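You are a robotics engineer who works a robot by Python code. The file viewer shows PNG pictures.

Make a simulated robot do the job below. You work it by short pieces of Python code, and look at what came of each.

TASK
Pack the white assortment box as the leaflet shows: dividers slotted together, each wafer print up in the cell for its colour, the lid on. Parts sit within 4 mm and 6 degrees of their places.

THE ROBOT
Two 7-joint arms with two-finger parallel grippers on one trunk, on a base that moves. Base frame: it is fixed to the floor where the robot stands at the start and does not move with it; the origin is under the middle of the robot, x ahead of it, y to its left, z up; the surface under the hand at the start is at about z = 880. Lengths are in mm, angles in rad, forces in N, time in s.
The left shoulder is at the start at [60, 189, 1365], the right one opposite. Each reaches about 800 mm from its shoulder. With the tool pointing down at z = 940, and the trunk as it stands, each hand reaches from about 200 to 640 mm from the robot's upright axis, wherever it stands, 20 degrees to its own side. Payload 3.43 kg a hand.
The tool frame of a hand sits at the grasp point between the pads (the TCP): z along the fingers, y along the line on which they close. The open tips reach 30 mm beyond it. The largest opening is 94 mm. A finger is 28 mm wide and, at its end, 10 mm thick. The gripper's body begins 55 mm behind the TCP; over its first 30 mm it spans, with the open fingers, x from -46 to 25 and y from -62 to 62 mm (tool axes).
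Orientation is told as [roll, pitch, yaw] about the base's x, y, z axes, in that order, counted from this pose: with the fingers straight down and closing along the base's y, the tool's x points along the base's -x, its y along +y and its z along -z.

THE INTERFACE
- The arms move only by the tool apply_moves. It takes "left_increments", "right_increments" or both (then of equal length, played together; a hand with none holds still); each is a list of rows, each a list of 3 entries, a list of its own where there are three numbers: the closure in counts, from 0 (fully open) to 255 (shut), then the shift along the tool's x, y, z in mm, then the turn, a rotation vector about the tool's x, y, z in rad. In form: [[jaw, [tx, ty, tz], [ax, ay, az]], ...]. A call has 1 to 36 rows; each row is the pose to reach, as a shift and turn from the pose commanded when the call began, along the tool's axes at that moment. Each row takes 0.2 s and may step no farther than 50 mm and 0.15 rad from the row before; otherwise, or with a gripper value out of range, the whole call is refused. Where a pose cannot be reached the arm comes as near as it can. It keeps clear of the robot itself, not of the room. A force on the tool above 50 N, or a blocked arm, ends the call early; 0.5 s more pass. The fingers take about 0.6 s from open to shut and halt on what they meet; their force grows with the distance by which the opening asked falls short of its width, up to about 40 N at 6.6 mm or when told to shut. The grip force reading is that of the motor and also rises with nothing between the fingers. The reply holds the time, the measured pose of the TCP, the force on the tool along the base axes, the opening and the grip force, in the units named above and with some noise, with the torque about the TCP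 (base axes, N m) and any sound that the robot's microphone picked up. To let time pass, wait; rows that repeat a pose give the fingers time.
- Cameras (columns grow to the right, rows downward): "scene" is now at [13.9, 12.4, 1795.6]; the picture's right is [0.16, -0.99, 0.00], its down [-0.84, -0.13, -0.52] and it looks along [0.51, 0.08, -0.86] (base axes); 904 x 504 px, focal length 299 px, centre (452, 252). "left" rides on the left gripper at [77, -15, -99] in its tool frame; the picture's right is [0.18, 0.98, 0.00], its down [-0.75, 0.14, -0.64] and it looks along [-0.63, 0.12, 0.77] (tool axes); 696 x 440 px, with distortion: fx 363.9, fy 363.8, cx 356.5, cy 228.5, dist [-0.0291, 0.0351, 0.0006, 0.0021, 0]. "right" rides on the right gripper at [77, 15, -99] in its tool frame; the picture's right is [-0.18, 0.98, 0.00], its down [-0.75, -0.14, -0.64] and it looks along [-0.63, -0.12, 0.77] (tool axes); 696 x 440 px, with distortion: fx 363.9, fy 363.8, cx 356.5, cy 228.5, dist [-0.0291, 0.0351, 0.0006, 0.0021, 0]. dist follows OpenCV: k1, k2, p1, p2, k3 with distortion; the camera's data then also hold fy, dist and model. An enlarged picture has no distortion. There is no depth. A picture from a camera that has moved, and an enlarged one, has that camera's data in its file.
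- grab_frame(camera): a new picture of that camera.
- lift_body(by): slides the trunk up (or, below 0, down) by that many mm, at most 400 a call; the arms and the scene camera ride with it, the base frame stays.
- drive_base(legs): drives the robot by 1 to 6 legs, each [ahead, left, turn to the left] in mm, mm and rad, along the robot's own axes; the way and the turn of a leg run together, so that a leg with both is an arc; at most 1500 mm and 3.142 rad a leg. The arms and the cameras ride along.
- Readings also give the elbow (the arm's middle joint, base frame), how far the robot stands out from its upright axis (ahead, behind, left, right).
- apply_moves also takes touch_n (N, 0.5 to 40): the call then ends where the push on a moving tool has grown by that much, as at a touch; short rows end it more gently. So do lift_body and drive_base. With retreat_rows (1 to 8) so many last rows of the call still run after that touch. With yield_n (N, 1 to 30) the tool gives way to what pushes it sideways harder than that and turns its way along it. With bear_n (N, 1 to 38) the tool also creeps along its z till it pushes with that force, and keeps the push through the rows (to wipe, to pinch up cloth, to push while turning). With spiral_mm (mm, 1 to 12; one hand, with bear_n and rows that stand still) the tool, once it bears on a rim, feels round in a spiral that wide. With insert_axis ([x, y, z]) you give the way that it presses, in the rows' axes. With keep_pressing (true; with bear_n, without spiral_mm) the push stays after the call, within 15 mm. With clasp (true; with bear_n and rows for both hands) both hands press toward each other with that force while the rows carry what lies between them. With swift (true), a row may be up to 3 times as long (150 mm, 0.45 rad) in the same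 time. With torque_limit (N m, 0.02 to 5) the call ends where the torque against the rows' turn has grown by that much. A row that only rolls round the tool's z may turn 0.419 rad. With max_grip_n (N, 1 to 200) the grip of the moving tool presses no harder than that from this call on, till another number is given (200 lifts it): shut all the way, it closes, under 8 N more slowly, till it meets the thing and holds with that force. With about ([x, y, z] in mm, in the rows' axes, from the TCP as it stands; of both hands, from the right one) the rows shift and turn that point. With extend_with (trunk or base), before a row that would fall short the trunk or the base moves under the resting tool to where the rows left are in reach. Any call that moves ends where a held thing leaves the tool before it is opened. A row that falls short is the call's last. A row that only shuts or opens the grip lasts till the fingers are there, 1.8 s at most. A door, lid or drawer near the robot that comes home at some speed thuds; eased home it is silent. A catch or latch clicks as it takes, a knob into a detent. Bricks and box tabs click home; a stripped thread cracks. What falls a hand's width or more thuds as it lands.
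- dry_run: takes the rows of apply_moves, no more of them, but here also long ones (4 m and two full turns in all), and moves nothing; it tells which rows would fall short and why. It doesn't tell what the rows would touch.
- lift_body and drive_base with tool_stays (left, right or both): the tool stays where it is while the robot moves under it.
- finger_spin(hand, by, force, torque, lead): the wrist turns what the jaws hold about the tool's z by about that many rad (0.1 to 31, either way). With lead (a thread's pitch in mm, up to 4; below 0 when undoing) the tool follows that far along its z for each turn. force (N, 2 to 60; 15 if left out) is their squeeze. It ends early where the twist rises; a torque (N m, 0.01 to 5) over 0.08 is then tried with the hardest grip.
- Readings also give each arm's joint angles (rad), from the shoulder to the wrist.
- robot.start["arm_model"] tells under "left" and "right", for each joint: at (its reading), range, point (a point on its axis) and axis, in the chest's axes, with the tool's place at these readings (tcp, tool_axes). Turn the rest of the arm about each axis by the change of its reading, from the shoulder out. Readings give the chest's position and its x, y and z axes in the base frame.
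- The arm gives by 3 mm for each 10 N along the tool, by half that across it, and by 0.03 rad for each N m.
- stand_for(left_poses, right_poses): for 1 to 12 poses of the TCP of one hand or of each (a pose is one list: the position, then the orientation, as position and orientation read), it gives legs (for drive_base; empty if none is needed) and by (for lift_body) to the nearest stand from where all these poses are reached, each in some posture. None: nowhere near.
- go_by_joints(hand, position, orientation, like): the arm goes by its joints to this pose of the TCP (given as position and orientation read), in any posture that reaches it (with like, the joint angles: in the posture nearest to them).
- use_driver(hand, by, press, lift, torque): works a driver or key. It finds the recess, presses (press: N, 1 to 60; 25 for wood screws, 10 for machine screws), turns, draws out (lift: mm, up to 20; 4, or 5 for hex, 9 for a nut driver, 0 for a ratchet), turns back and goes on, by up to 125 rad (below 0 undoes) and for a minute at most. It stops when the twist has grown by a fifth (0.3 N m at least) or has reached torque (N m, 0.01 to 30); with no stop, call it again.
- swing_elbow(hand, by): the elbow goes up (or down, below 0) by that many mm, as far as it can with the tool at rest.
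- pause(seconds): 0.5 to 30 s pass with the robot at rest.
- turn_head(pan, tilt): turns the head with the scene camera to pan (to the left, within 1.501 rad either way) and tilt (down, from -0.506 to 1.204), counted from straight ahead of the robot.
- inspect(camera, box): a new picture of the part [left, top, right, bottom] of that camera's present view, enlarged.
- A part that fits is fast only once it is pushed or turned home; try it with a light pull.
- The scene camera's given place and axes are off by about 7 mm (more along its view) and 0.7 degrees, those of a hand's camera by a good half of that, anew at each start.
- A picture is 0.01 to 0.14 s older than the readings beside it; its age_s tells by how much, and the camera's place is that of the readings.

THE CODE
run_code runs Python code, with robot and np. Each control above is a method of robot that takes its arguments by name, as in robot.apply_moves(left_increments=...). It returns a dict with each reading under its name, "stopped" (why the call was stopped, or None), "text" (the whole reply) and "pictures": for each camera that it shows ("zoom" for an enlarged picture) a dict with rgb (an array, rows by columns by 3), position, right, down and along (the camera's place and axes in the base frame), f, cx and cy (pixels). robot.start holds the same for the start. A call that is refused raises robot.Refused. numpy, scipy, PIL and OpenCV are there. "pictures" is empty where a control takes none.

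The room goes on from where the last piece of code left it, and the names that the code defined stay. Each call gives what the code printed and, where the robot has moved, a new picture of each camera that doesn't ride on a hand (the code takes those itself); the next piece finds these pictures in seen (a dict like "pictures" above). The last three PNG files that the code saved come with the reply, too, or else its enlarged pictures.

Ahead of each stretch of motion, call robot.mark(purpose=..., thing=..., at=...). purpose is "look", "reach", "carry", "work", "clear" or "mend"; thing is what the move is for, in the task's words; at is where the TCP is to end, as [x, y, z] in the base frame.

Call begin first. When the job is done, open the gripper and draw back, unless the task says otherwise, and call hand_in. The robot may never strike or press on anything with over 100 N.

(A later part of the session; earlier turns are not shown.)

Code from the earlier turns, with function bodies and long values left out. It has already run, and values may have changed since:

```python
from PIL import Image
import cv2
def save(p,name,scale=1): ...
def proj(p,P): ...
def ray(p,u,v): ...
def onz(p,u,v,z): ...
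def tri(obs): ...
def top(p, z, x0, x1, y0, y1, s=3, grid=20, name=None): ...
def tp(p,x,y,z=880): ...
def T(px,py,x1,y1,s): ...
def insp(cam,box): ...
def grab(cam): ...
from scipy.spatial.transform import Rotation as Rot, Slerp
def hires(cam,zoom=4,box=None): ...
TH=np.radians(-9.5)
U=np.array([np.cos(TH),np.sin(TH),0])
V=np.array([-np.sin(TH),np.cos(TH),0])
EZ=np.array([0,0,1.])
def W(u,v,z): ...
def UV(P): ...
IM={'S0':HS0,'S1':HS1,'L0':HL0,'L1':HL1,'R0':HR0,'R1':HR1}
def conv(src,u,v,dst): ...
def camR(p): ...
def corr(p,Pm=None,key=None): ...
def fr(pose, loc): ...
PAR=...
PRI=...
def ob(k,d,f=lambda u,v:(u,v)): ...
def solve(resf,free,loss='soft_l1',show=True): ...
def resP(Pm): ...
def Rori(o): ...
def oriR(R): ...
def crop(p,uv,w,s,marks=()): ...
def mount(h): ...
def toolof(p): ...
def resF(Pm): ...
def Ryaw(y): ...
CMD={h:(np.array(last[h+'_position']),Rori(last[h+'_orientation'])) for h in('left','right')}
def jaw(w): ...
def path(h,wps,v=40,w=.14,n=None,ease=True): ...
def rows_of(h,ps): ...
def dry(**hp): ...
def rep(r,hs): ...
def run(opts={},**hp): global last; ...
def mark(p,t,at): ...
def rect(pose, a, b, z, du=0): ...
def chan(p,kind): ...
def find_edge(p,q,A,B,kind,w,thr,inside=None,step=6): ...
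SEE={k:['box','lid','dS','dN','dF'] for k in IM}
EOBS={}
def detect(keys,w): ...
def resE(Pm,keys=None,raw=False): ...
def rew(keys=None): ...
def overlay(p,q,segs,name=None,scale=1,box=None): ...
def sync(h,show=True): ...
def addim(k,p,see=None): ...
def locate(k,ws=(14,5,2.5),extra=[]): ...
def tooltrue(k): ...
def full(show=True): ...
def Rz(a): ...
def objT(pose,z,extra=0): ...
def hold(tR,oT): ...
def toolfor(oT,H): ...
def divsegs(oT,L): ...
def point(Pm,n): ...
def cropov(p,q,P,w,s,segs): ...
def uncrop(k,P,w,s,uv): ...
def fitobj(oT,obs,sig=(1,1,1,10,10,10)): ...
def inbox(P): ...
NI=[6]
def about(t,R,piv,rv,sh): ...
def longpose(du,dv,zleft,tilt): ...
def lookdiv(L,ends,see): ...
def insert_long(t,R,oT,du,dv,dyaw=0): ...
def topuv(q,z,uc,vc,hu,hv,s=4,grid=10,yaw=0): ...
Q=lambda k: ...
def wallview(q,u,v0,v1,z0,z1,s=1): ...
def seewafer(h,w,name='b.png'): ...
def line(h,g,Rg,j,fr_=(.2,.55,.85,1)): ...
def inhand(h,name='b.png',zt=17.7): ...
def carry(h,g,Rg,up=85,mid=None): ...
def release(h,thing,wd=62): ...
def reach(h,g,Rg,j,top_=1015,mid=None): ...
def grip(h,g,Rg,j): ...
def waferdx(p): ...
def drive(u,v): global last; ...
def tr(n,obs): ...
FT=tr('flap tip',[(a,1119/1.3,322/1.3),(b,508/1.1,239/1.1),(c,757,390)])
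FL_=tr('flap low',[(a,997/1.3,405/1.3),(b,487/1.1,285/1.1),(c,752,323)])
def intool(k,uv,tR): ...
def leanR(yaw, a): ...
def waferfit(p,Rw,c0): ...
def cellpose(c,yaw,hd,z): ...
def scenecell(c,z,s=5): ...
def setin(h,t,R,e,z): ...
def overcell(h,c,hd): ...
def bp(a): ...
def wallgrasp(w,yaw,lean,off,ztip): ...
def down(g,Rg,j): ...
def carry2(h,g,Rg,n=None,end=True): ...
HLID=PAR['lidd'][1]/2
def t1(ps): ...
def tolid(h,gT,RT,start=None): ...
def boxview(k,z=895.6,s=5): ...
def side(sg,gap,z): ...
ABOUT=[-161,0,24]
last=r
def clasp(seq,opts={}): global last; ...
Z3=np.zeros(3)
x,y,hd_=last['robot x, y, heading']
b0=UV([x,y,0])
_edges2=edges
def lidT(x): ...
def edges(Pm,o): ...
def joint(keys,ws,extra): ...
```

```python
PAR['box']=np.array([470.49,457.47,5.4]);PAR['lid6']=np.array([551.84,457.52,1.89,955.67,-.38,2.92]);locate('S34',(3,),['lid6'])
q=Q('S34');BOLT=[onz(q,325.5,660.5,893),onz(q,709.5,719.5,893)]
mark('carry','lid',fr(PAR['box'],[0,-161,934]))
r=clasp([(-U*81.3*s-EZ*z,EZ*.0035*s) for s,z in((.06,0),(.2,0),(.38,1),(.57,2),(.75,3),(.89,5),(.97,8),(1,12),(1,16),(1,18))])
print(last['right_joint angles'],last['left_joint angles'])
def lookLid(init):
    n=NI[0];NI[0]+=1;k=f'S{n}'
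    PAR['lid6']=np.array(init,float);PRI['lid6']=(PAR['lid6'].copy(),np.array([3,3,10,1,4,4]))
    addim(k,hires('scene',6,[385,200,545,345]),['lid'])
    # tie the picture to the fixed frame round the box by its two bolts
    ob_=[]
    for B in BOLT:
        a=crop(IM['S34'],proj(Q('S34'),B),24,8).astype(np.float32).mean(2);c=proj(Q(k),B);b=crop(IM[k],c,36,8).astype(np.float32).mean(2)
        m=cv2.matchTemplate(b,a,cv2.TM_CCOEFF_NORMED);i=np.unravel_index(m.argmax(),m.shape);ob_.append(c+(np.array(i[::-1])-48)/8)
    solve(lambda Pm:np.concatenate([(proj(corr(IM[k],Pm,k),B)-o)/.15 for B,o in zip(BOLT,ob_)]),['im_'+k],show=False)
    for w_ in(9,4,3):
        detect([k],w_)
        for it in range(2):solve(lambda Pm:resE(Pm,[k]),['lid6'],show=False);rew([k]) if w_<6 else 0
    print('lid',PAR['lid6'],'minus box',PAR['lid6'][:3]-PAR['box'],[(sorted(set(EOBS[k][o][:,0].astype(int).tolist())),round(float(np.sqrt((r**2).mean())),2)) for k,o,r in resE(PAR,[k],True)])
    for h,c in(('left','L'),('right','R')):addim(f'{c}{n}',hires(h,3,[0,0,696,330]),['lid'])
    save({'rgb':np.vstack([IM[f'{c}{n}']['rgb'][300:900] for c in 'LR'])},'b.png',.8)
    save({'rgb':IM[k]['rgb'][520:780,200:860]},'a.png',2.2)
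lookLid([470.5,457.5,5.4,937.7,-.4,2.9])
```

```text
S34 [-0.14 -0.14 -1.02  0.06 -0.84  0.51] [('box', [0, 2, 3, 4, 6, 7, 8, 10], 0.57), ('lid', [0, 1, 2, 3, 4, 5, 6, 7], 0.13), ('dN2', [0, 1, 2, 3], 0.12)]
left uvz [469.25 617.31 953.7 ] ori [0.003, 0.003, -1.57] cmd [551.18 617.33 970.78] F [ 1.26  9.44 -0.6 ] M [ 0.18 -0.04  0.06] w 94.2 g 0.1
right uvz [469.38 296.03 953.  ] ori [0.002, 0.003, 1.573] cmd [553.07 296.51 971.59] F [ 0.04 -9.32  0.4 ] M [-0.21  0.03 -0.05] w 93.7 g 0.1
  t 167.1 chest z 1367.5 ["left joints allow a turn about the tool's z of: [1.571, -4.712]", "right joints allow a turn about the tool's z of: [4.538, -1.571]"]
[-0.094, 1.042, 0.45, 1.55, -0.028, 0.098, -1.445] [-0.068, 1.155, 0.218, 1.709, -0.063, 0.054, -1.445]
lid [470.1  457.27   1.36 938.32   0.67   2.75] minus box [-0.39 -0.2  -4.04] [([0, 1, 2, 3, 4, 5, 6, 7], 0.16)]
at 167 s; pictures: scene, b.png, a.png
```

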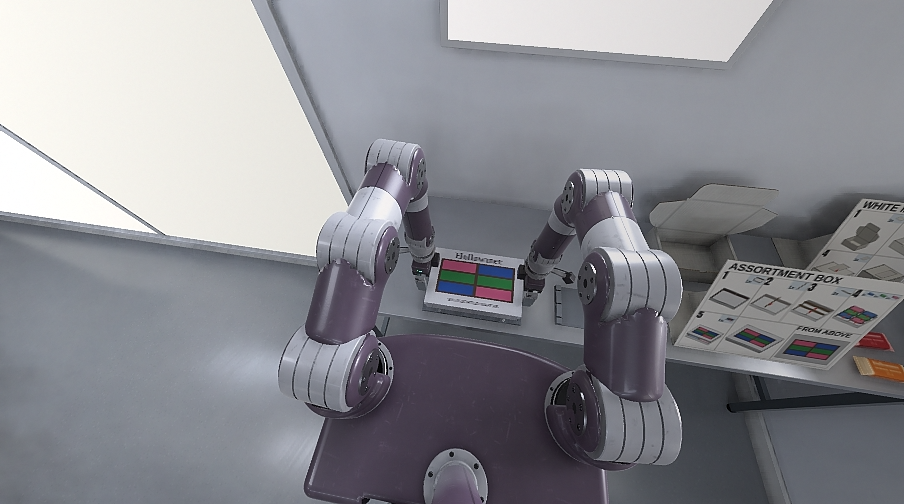

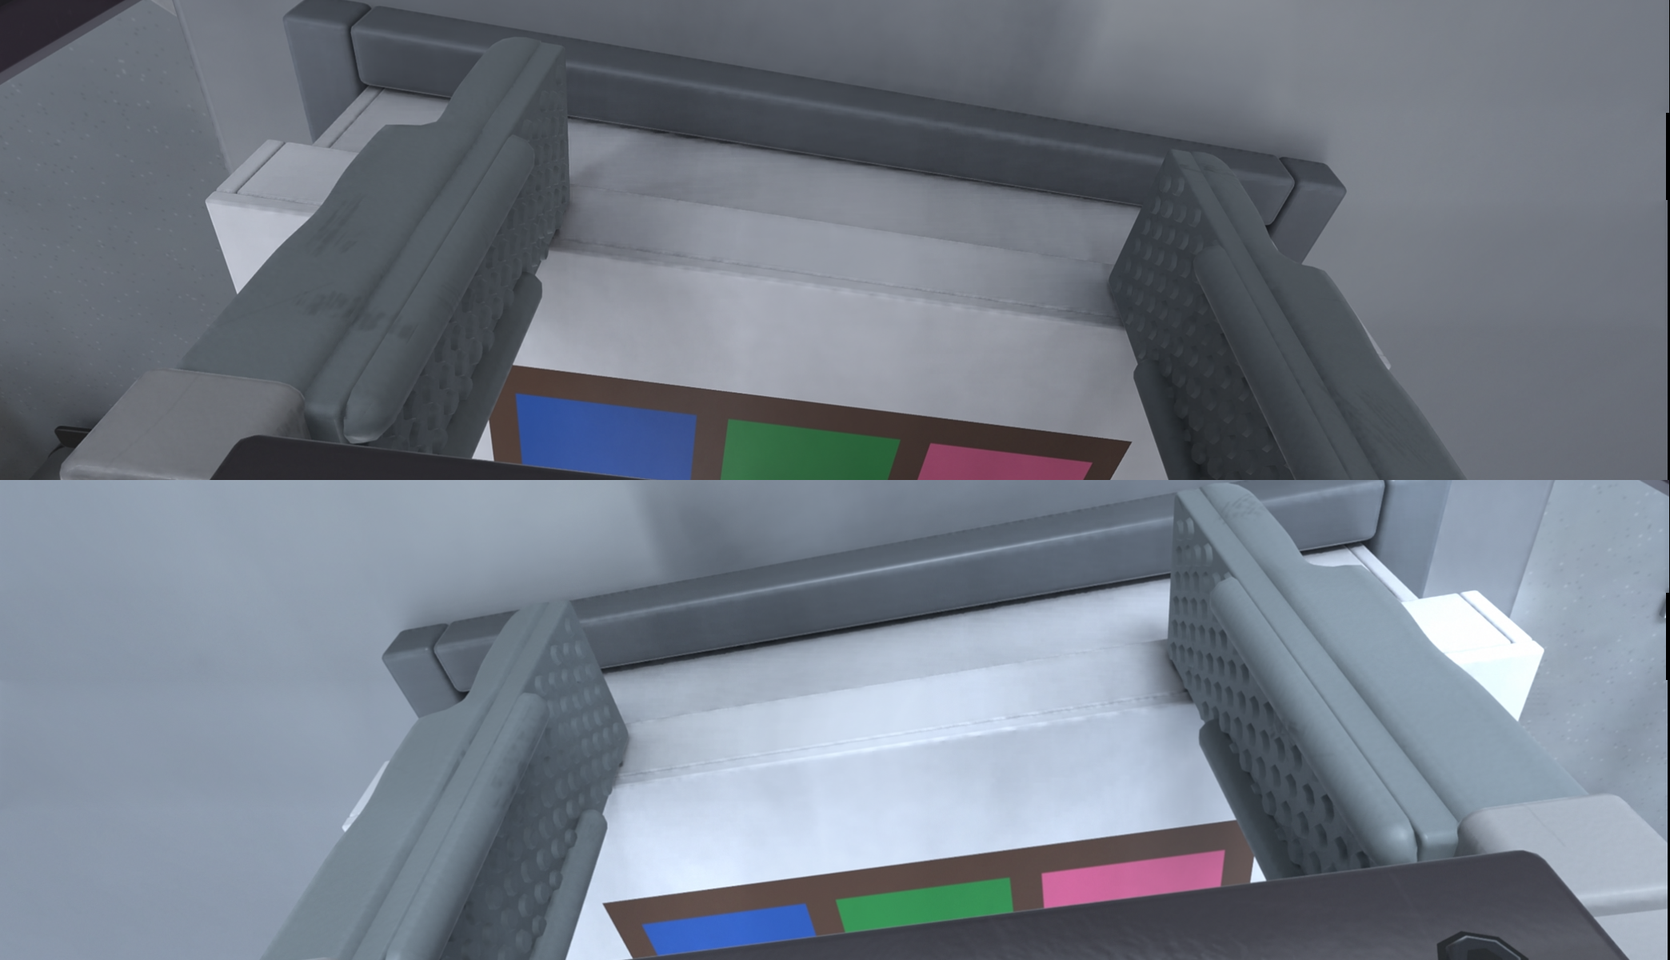

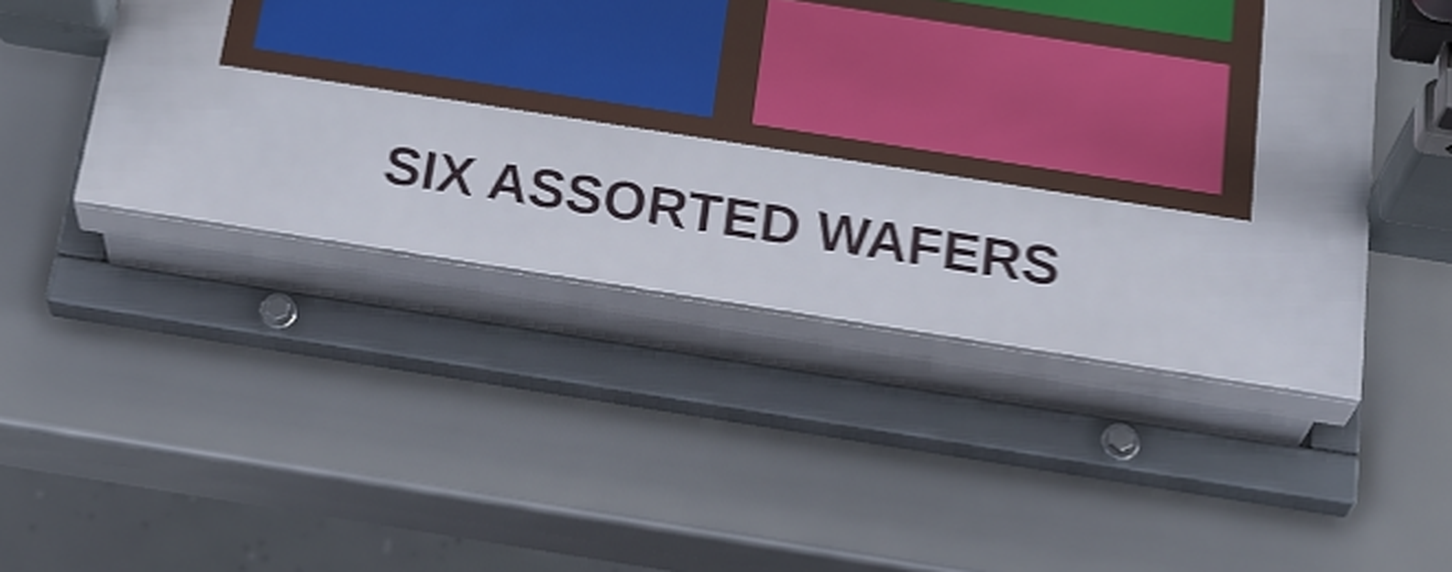

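```python
def corners(n,pts):
    for c,sg,oy in(('L',1,0),('R',-1,480)):
        q=corr(IM[f'{c}{n}']);out=[]
        for (u_,v_),half in zip(pts[c],(PAR['boxd'][1]/2,HLID)):
            o,d=ray(q,u_/.8,(v_-oy)/.8+300);o=inbox(o);d=objT(PAR['box'],0)[1].T@d;out.append(o+d*(sg*half-o[1])/d[1])
        print(c,out,'overhang',out[0][0]-out[1][0])
corners(35,{'L':[(314,143),(267,141)],'R':[(1419,598),(1478,591)]})
r=clasp([(U*.4+V*.2-EZ*1.5,EZ*.004),(U*.4+V*.2-EZ*2.8,EZ*.004)])
lookLid([470.5,457.5,5.4,935.5,.6,2.8])
```

```text
L [array([-93.87, 142.66, 912.26]), array([-96.96, 146.84, 919.9 ])] overhang 3.081339826560793
R [array([ -93.64, -142.66,  911.68]), array([ -98.65, -146.84,  918.81])] overhang 5.010488750328406
left uvz [468.71 616.31 951.5 ] ori [0.003, 0.006, -1.565] cmd [551.18 617.33 970.78] F [-0.78 10.11  0.2 ] M [ 0.16 -0.05 -0.13] w 94.2 g 0.1
right uvz [470.07 295.54 949.7 ] ori [0.002, 0.005, 1.575] cmd [553.07 296.51 971.59] F [ 0.58 -8.93 -1.7 ] M [-0.23  0.08  0.03] w 93.7 g 0.0
  t 167.8 chest z 1367.5 ["left joints allow a turn about the tool's z of: [1.571, -4.712]", "right joints allow a turn about the tool's z of: [4.538, -1.396]"]
lid [469.89 457.14   5.44 936.09   2.76   3.17] minus box [-0.6  -0.33  0.04] [([0, 1, 2, 3, 4, 5, 6, 7], 0.17)]
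at 168 s; pictures: scene, b.png, a.png
```

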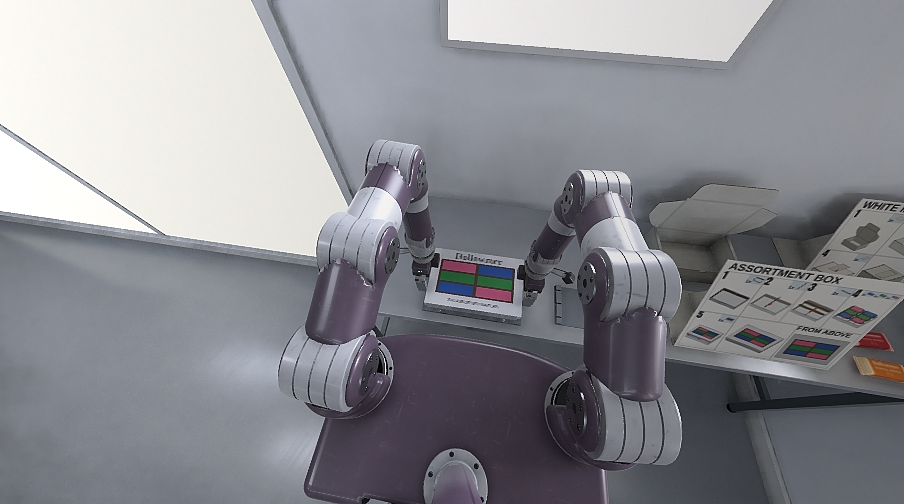

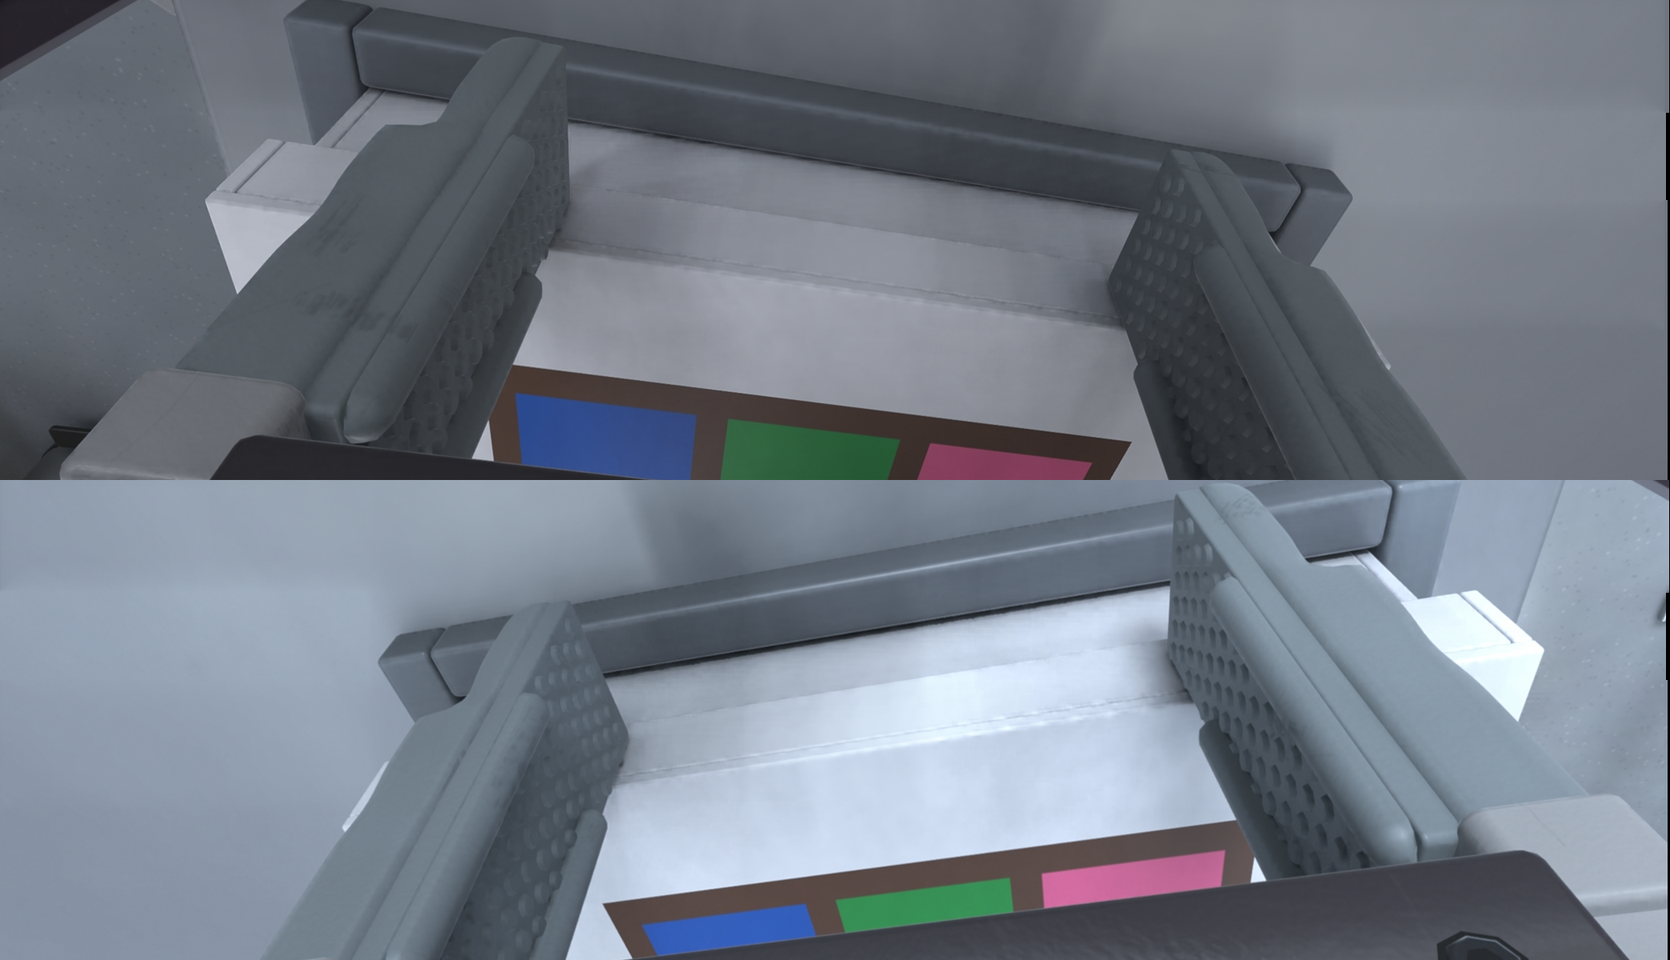

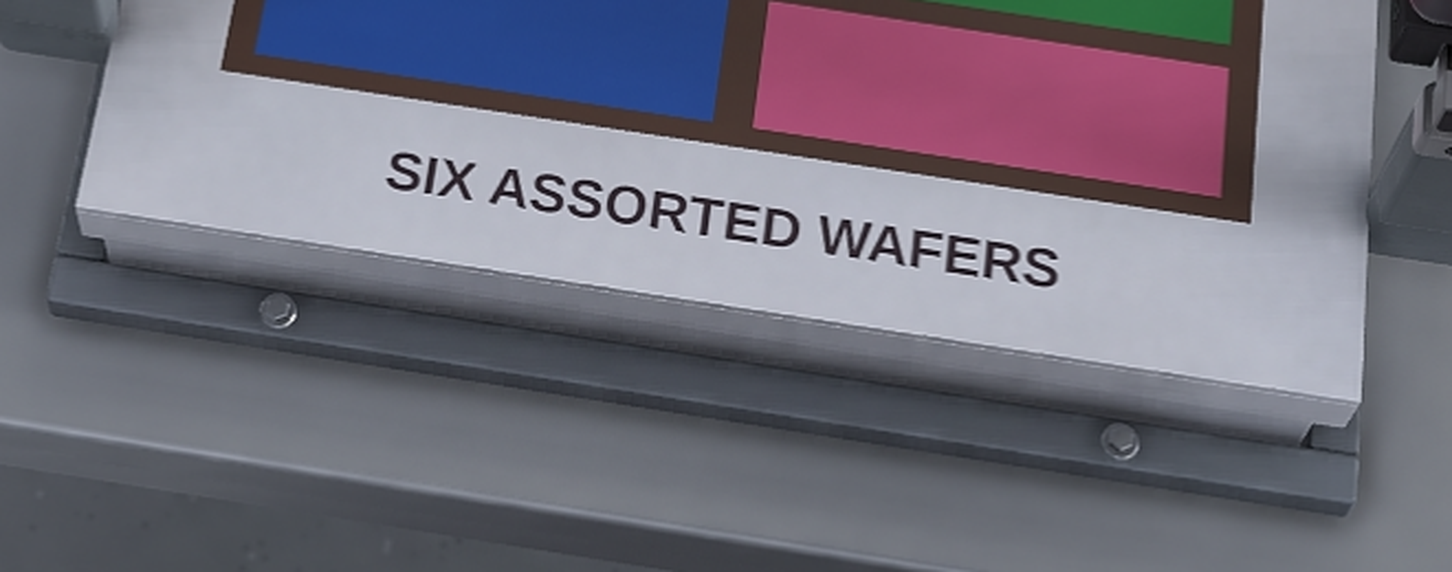

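```python
try:
    r=clasp([(U*.3+V*.2-EZ*z,Z3) for z in(1.5,3,4.5,6,8,10.5,13,15.5,17.5)],dict(touch_n=3))
    lookLid([470.5,457.5,5.4,(r['left_position'][2]+r['right_position'][2])/2-14.8,.6,2.8])
except robot.Refused as ex: print(ex)
```

```text
left uvz [469.27 617.22 950.4 ] ori [0.001, 0.006, -1.567] cmd [551.18 617.33 970.78] F [0.25 0.35 0.1 ] M [-0.02 -0.02  0.03] w 94.2 g 0.1
right uvz [472.3  295.51 950.2 ] ori [0.004, 0.005, 1.577] cmd [553.07 296.51 971.59] F [-0.12  0.08  0.1 ] M [-0.    0.01 -0.01] w 93.7 g 0.2
  t 168.8 chest z 1367.5 ["left joints allow a turn about the tool's z of: [1.745, -4.363]", "right joints allow a turn about the tool's z of: [4.363, -1.571]", "stopped in row 3 (left hand): the force on the tool changed by as much as was asked; the commanded pose now lies on the row's line, as far along as the tool got"]
lid [477.64 457.45   7.48 921.96   3.19  -0.68] minus box [ 7.15 -0.02  2.08] [([0, 2, 4, 5, 6], 0.64)]
at 169 s; pictures: scene, b.png, a.png
```

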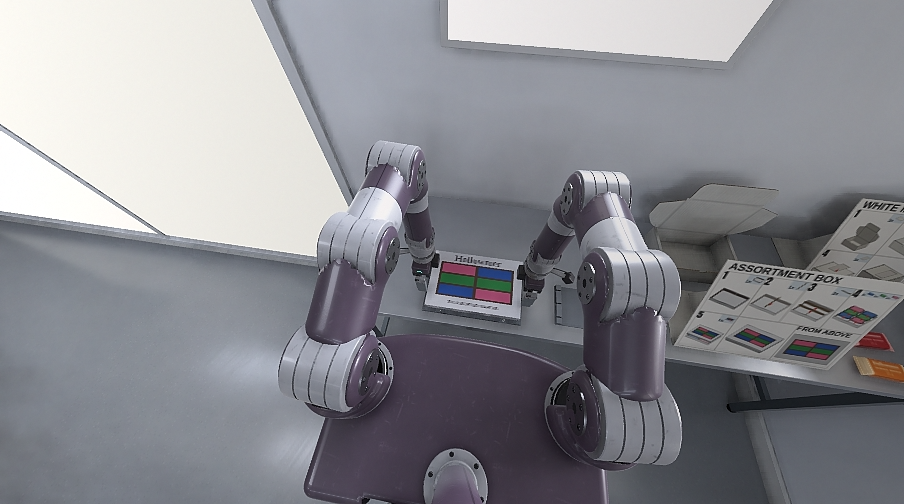

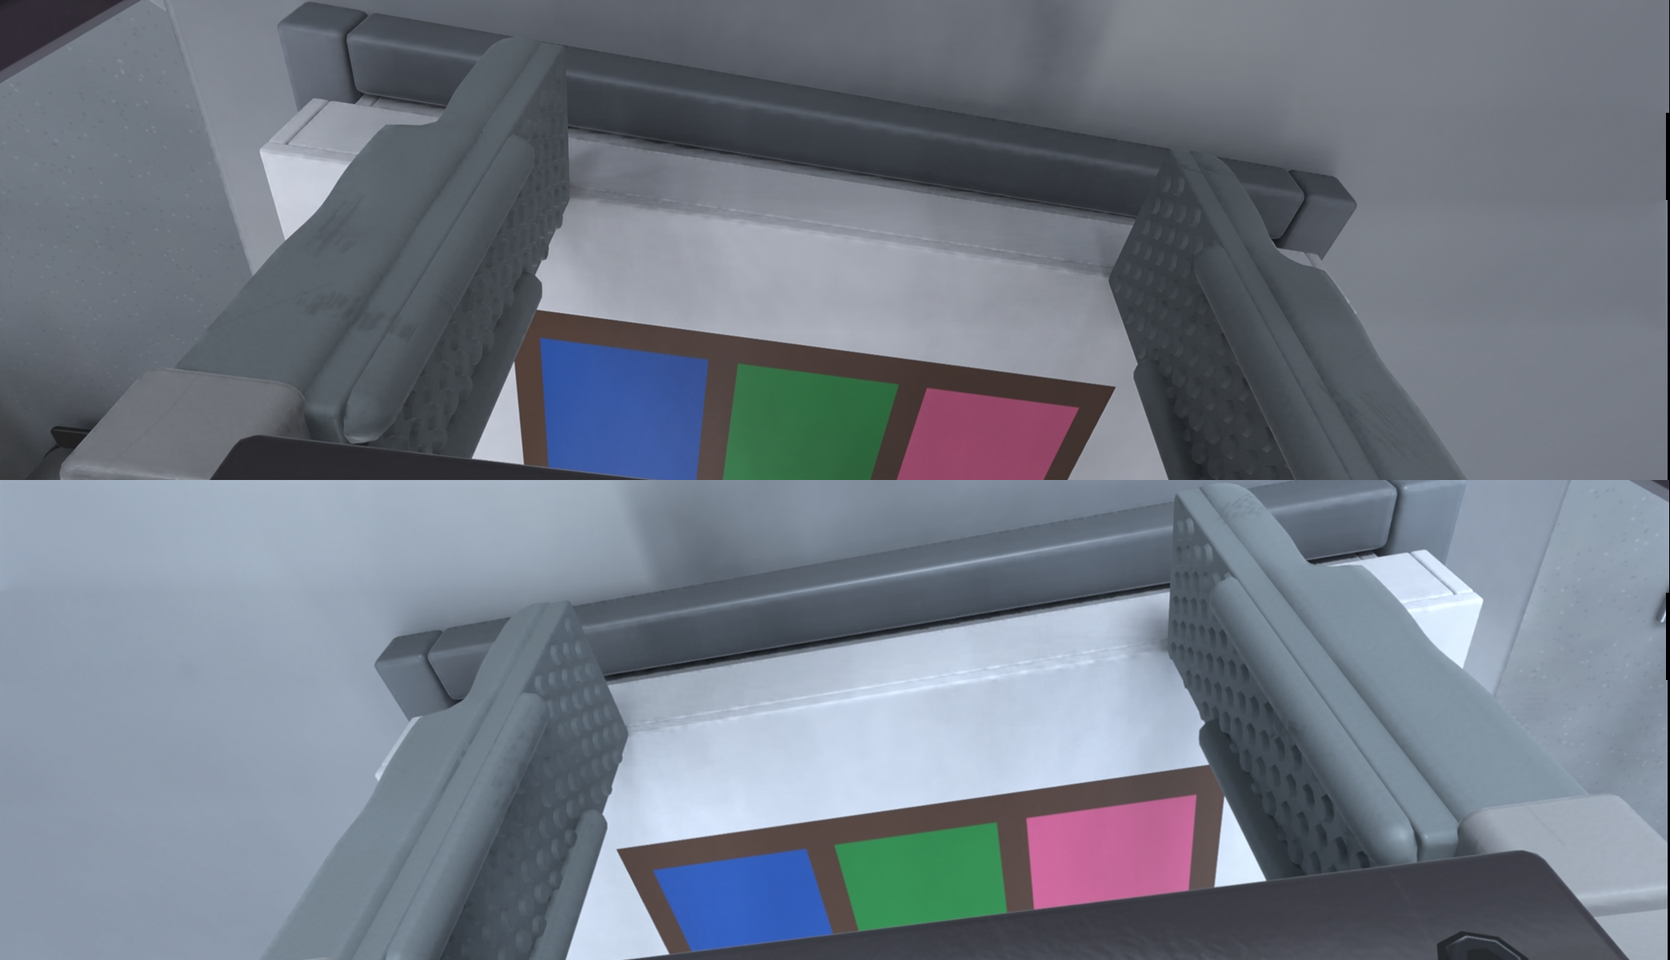

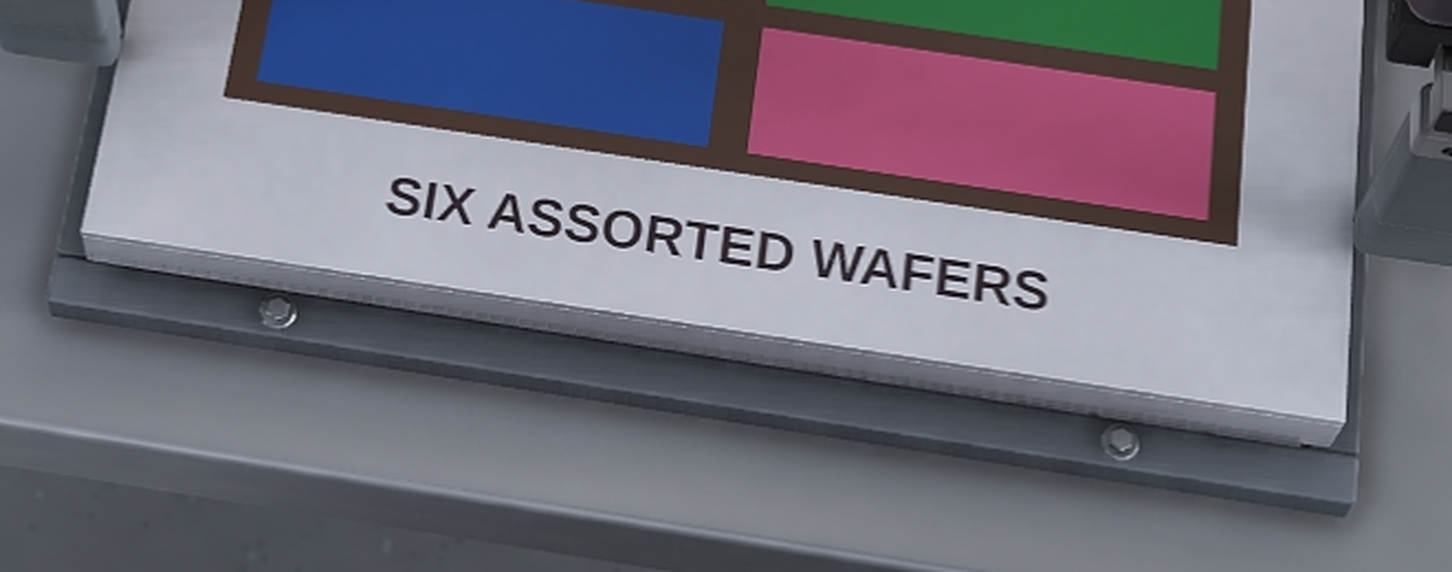

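```python
lookLid([470.5,457.5,5.4,918.5,0,0])
k=f'S{NI[0]-1}';PRI['lid6']=(PAR['lid6'].copy(),np.array([5,5,20,10,40,40]));solve(lambda Pm:resE(Pm,[k]),['lid6'])
n=37
for c,sg,oy,pts in(('L',1,0,[(260,152),(315,99),(1116,386)]),('R',-1,480,[(1483,600),(1427,550),(375,777),(616,849)])):
    q=corr(IM[f'{c}{n}'])
    for (u_,v_),half in zip(pts,[HLID]*(len(pts)-1)+[120.08]):
        o,d=ray(q,u_/.8,(v_-oy)/.8+300);o=inbox(o);d=objT(PAR['box'],0)[1].T@d;print(c,o+d*(sg*half-o[1])/d[1])
overlay(IM[k],Q(k),edges(PAR,'lid'),'a.png',1.5,[150,280,900,780]);import os;os.remove('b.png')
```

```text
lid [470.58 457.4    6.68 919.45   1.03   0.46] minus box [ 0.09 -0.07  1.28] [([0, 1, 2, 3, 4, 5, 6, 7], 0.17)]
lid6 [470.53 457.39   6.91 919.57   1.72   0.76] [0.16 0.07 1.16 0.33 2.97 1.67]
L [-97.14 146.84 920.12]
L [-97.17 146.84 901.2 ]
L [ 60.11 120.08 919.11]
R [ -98.76 -146.84  916.05]
R [ -99.04 -146.84  897.25]
R [  98.8  -146.84  916.88]
R [  60.83 -120.08  916.62]
at 169 s; pictures: a.png
```

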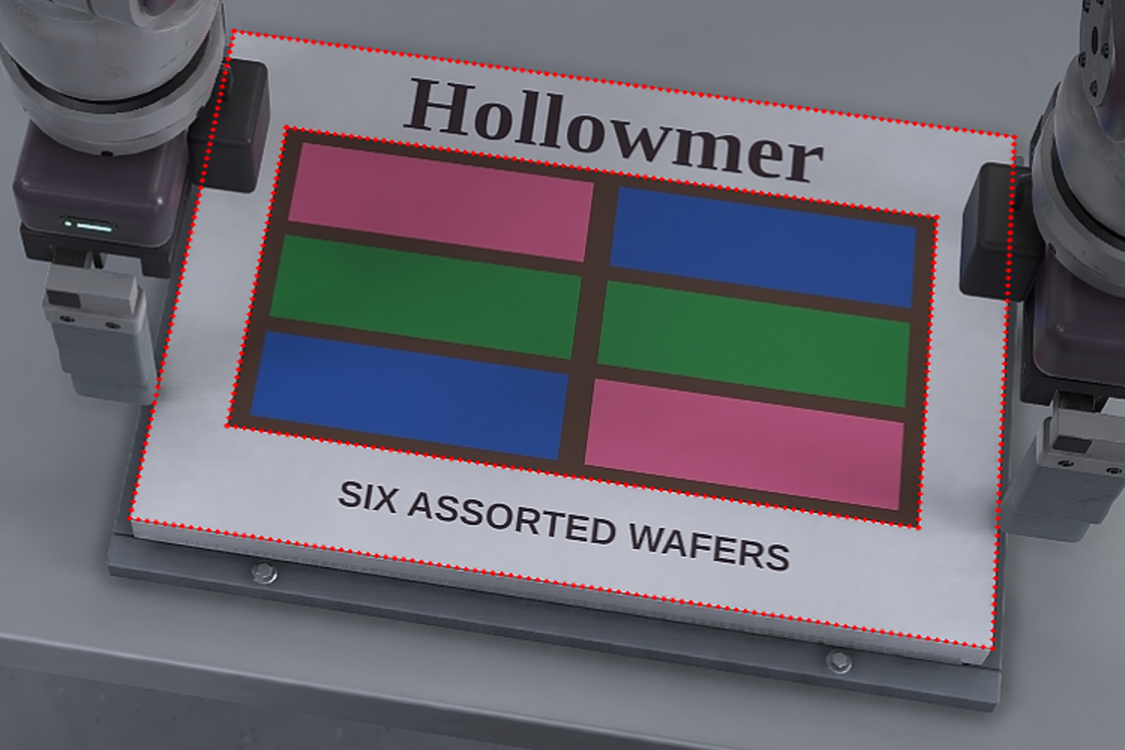

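```python
for h in CMD:
    t_,R_=sync(h,False);CMD[h]=((t_+np.array(last[h+'_position']))/2,R_)
def pressrows(h,sg):
    p0,R0=CMD[h];return [(np.r_[(p0-V*sg*d)[:2],z],R0,0) for d,z in((-1,956),(5,959),(17,959),(25,956),(25,952),(25,949),(25,946.5),(25,944.5),(25,943))]
pl=pressrows('left',1);pr=pressrows('right',-1)
print(robot.dry_run(right_increments=rows_of('right',pr),left_increments=rows_of('left',pl))['text'])
mark('work','lid',pr[-1][0]+EZ*5)
r=run(left=pl,right=pr);sync('left');sync('right')
save(insp('scene',[400,240,560,335]),'a.png')
```

```text
every row is in reach
left uvz [467.69 592.11 947.7 ] ori [0.001, 0.005, -1.566] cmd [469.45 592.53 943.  ] F [ 0.64  1.63 16.  ] M [-0.04  0.16  0.03] w 94.1 g 0.1
right uvz [470.76 321.71 948.6 ] ori [0.0, 0.003, 1.575] cmd [471.92 320.54 943.  ] F [-0.9  -1.27 17.8 ] M [ 0.   -0.01 -0.01] w 93.7 g 0.0
  t 170.8 chest z 1367.4 ["left joints allow a turn about the tool's z of: [1.92, -4.363]", "right joints allow a turn about the tool's z of: [4.363, -1.571]"]
left cam-derived [469.41 592.05 947.88] [    0.79     6.87 -1564.24] minus cmd [-0.05 -0.48  4.88]
right cam-derived [472.23 320.18 948.35] [   1.42    1.73 1575.38] minus cmd [ 0.31 -0.36  5.35]
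at 171 s; pictures: scene, a.png
```

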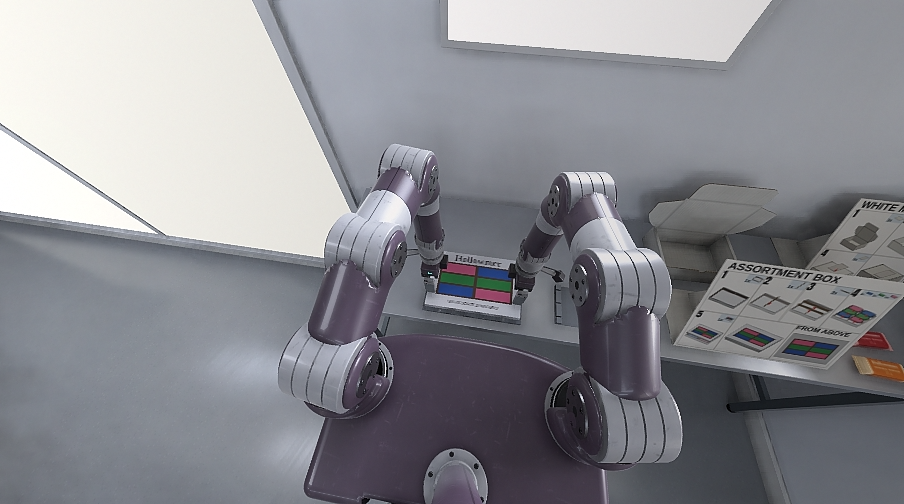

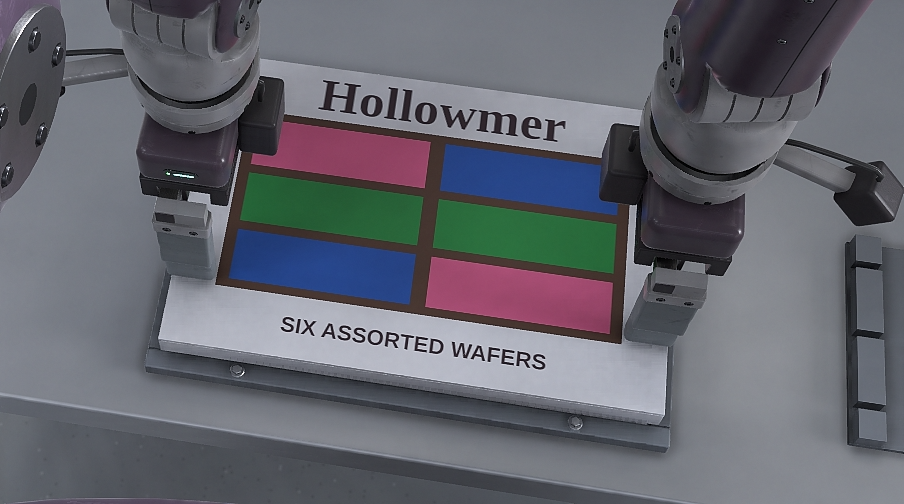

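```python
def away(h,sg):
    p0,R0=CMD[h];Rv=Ryaw(-sg*np.pi/2+.005)
    return [(p0+EZ*8,R0,0)]+path(h,[(p0+EZ*45,Rv,0),(p0+EZ*170+V*sg*90,Rv,0)],n=8)
pl=away('left',1);pr=away('right',-1)
rr=robot.dry_run(right_increments=rows_of('right',pr),left_increments=rows_of('left',pl));print(rr['text']);assert 'every row' in rr['text']
mark('clear','lid',pr[-1][0])
r=run(left=pl,right=pr)
lookLid([470.5,457.5,5.4,918.5,0,0]);os.remove('b.png')
Zf=insp('scene',[380,170,904,420]);save(Zf,'c.png',1.6)
q=corr(hires('scene',6,[630,180,800,300]));im=overlay(q,q,[(W(604,-127.1,880),W(762.7,-123.2,880)),(W(756.3,-69.3,1075),W(756,-69,1021)),(FT,FL_),(W(527.8,-151.5,1144),W(526,-559.7,1143))],'d.png',1)
```

```text
every row is in reach
left uvz [ 469.39  683.14 1112.7 ] ori [0.002, -0.006, -1.565] cmd [ 469.45  682.53 1113.  ] F [ 0.13 -0.79  0.1 ] M [-0.01 -0.02 -0.01] w 94.2 g 0.1
right uvz [ 467.86  229.97 1112.9 ] ori [-0.001, -0.003, 1.575] cmd [ 471.92  230.54 1113.  ] F [-0.62  0.1   0.5 ] M [ 0.02  0.   -0.02] w 93.7 g 0.0
  t 173.2 chest z 1366.9 ["left joints allow a turn about the tool's z of: [1.222, -4.712]", "right joints allow a turn about the tool's z of: [4.538, -1.222]"]
lid [470.67 457.57   6.86 919.31   0.79   1.32] minus box [0.18 0.1  1.46] [([0, 1, 2, 3, 4, 5, 6, 7], 0.15)]
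at 173 s; pictures: scene, a.png, c.png, d.png
```

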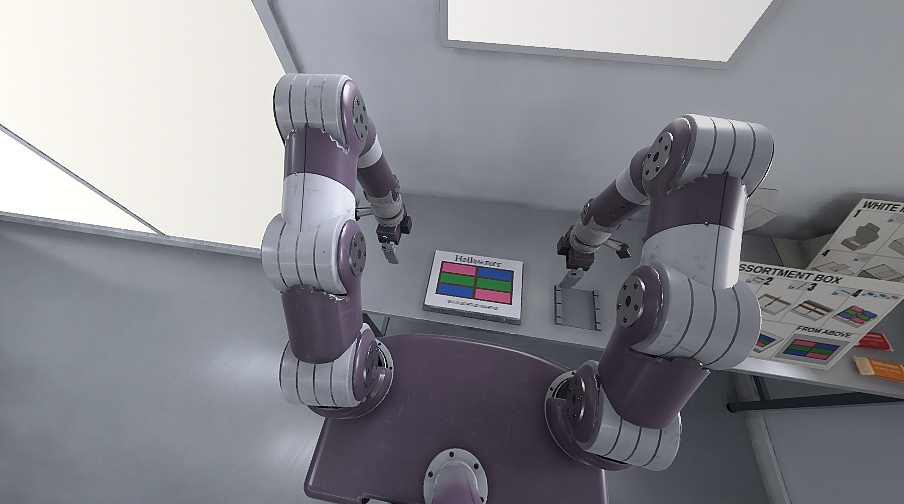

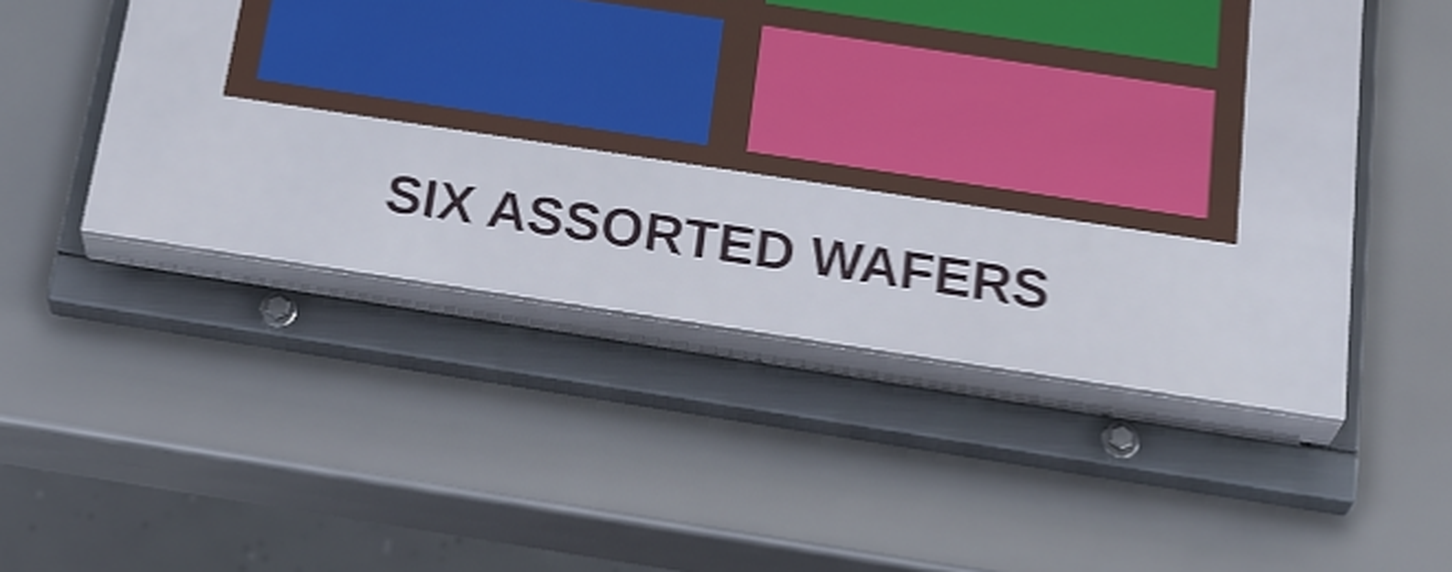

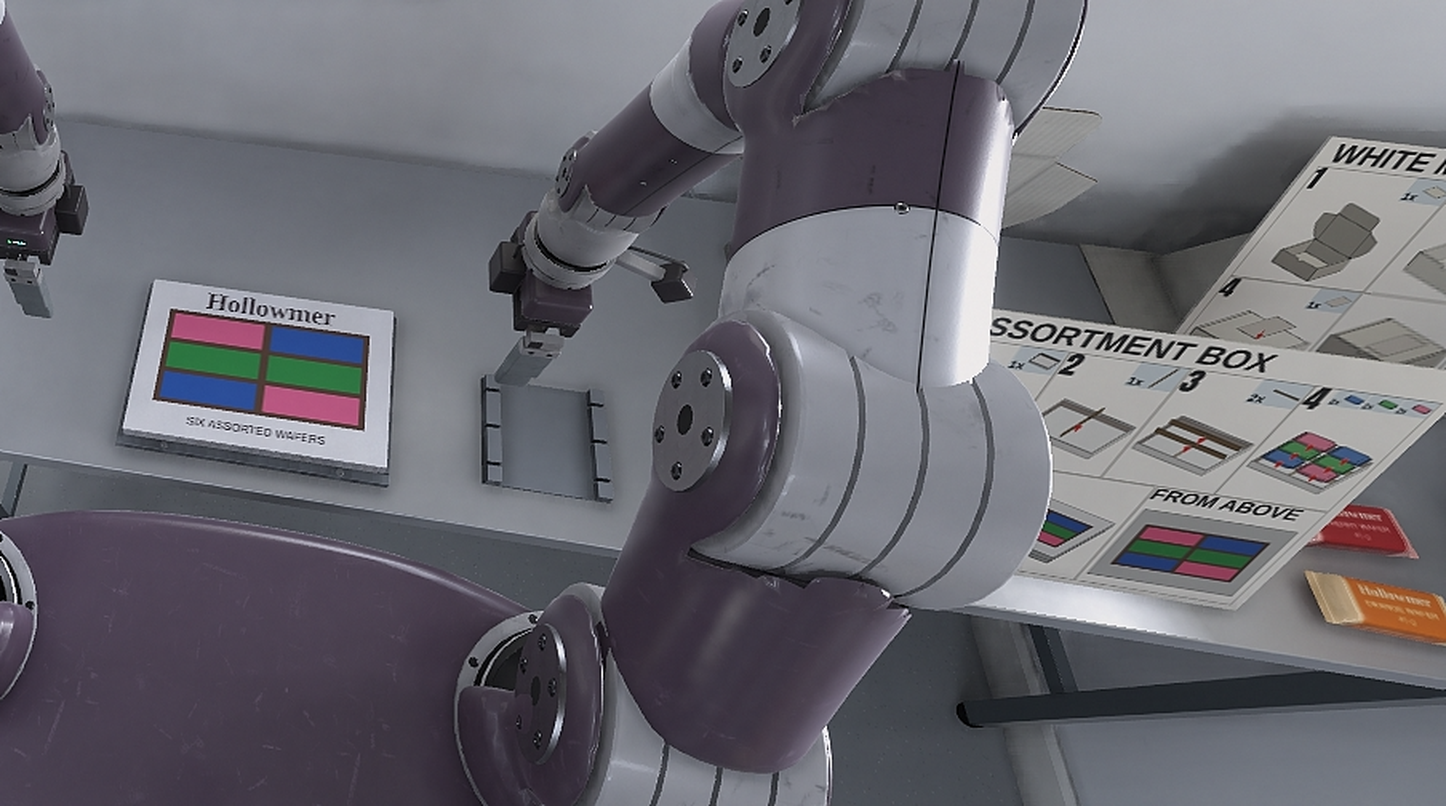

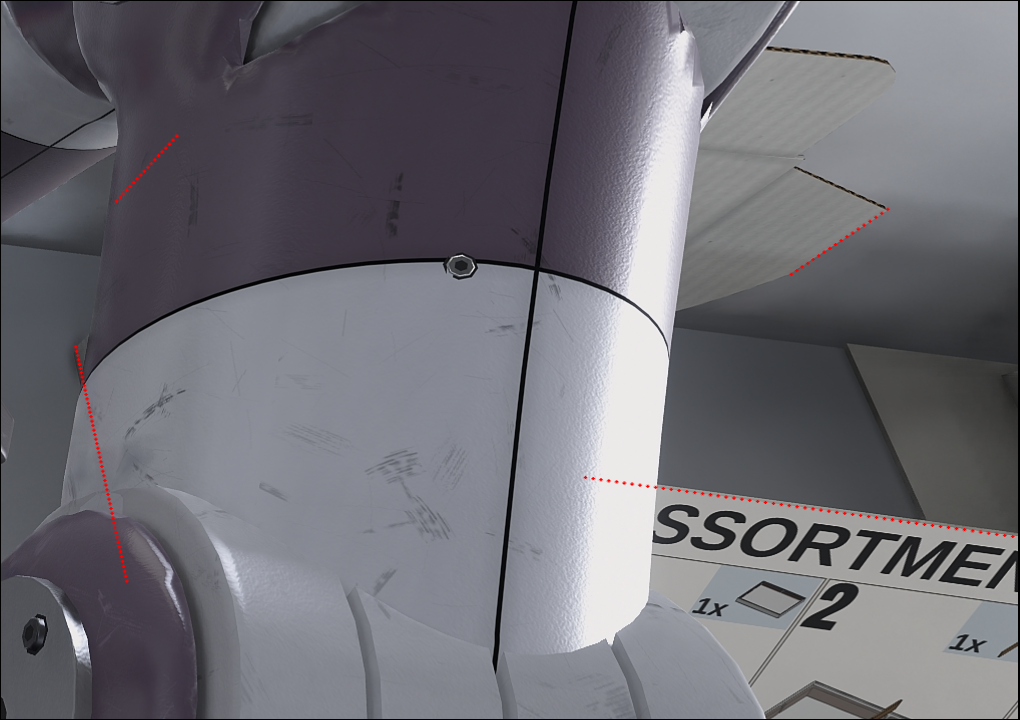

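Request:
hand_in()

```text
Handed in.
```

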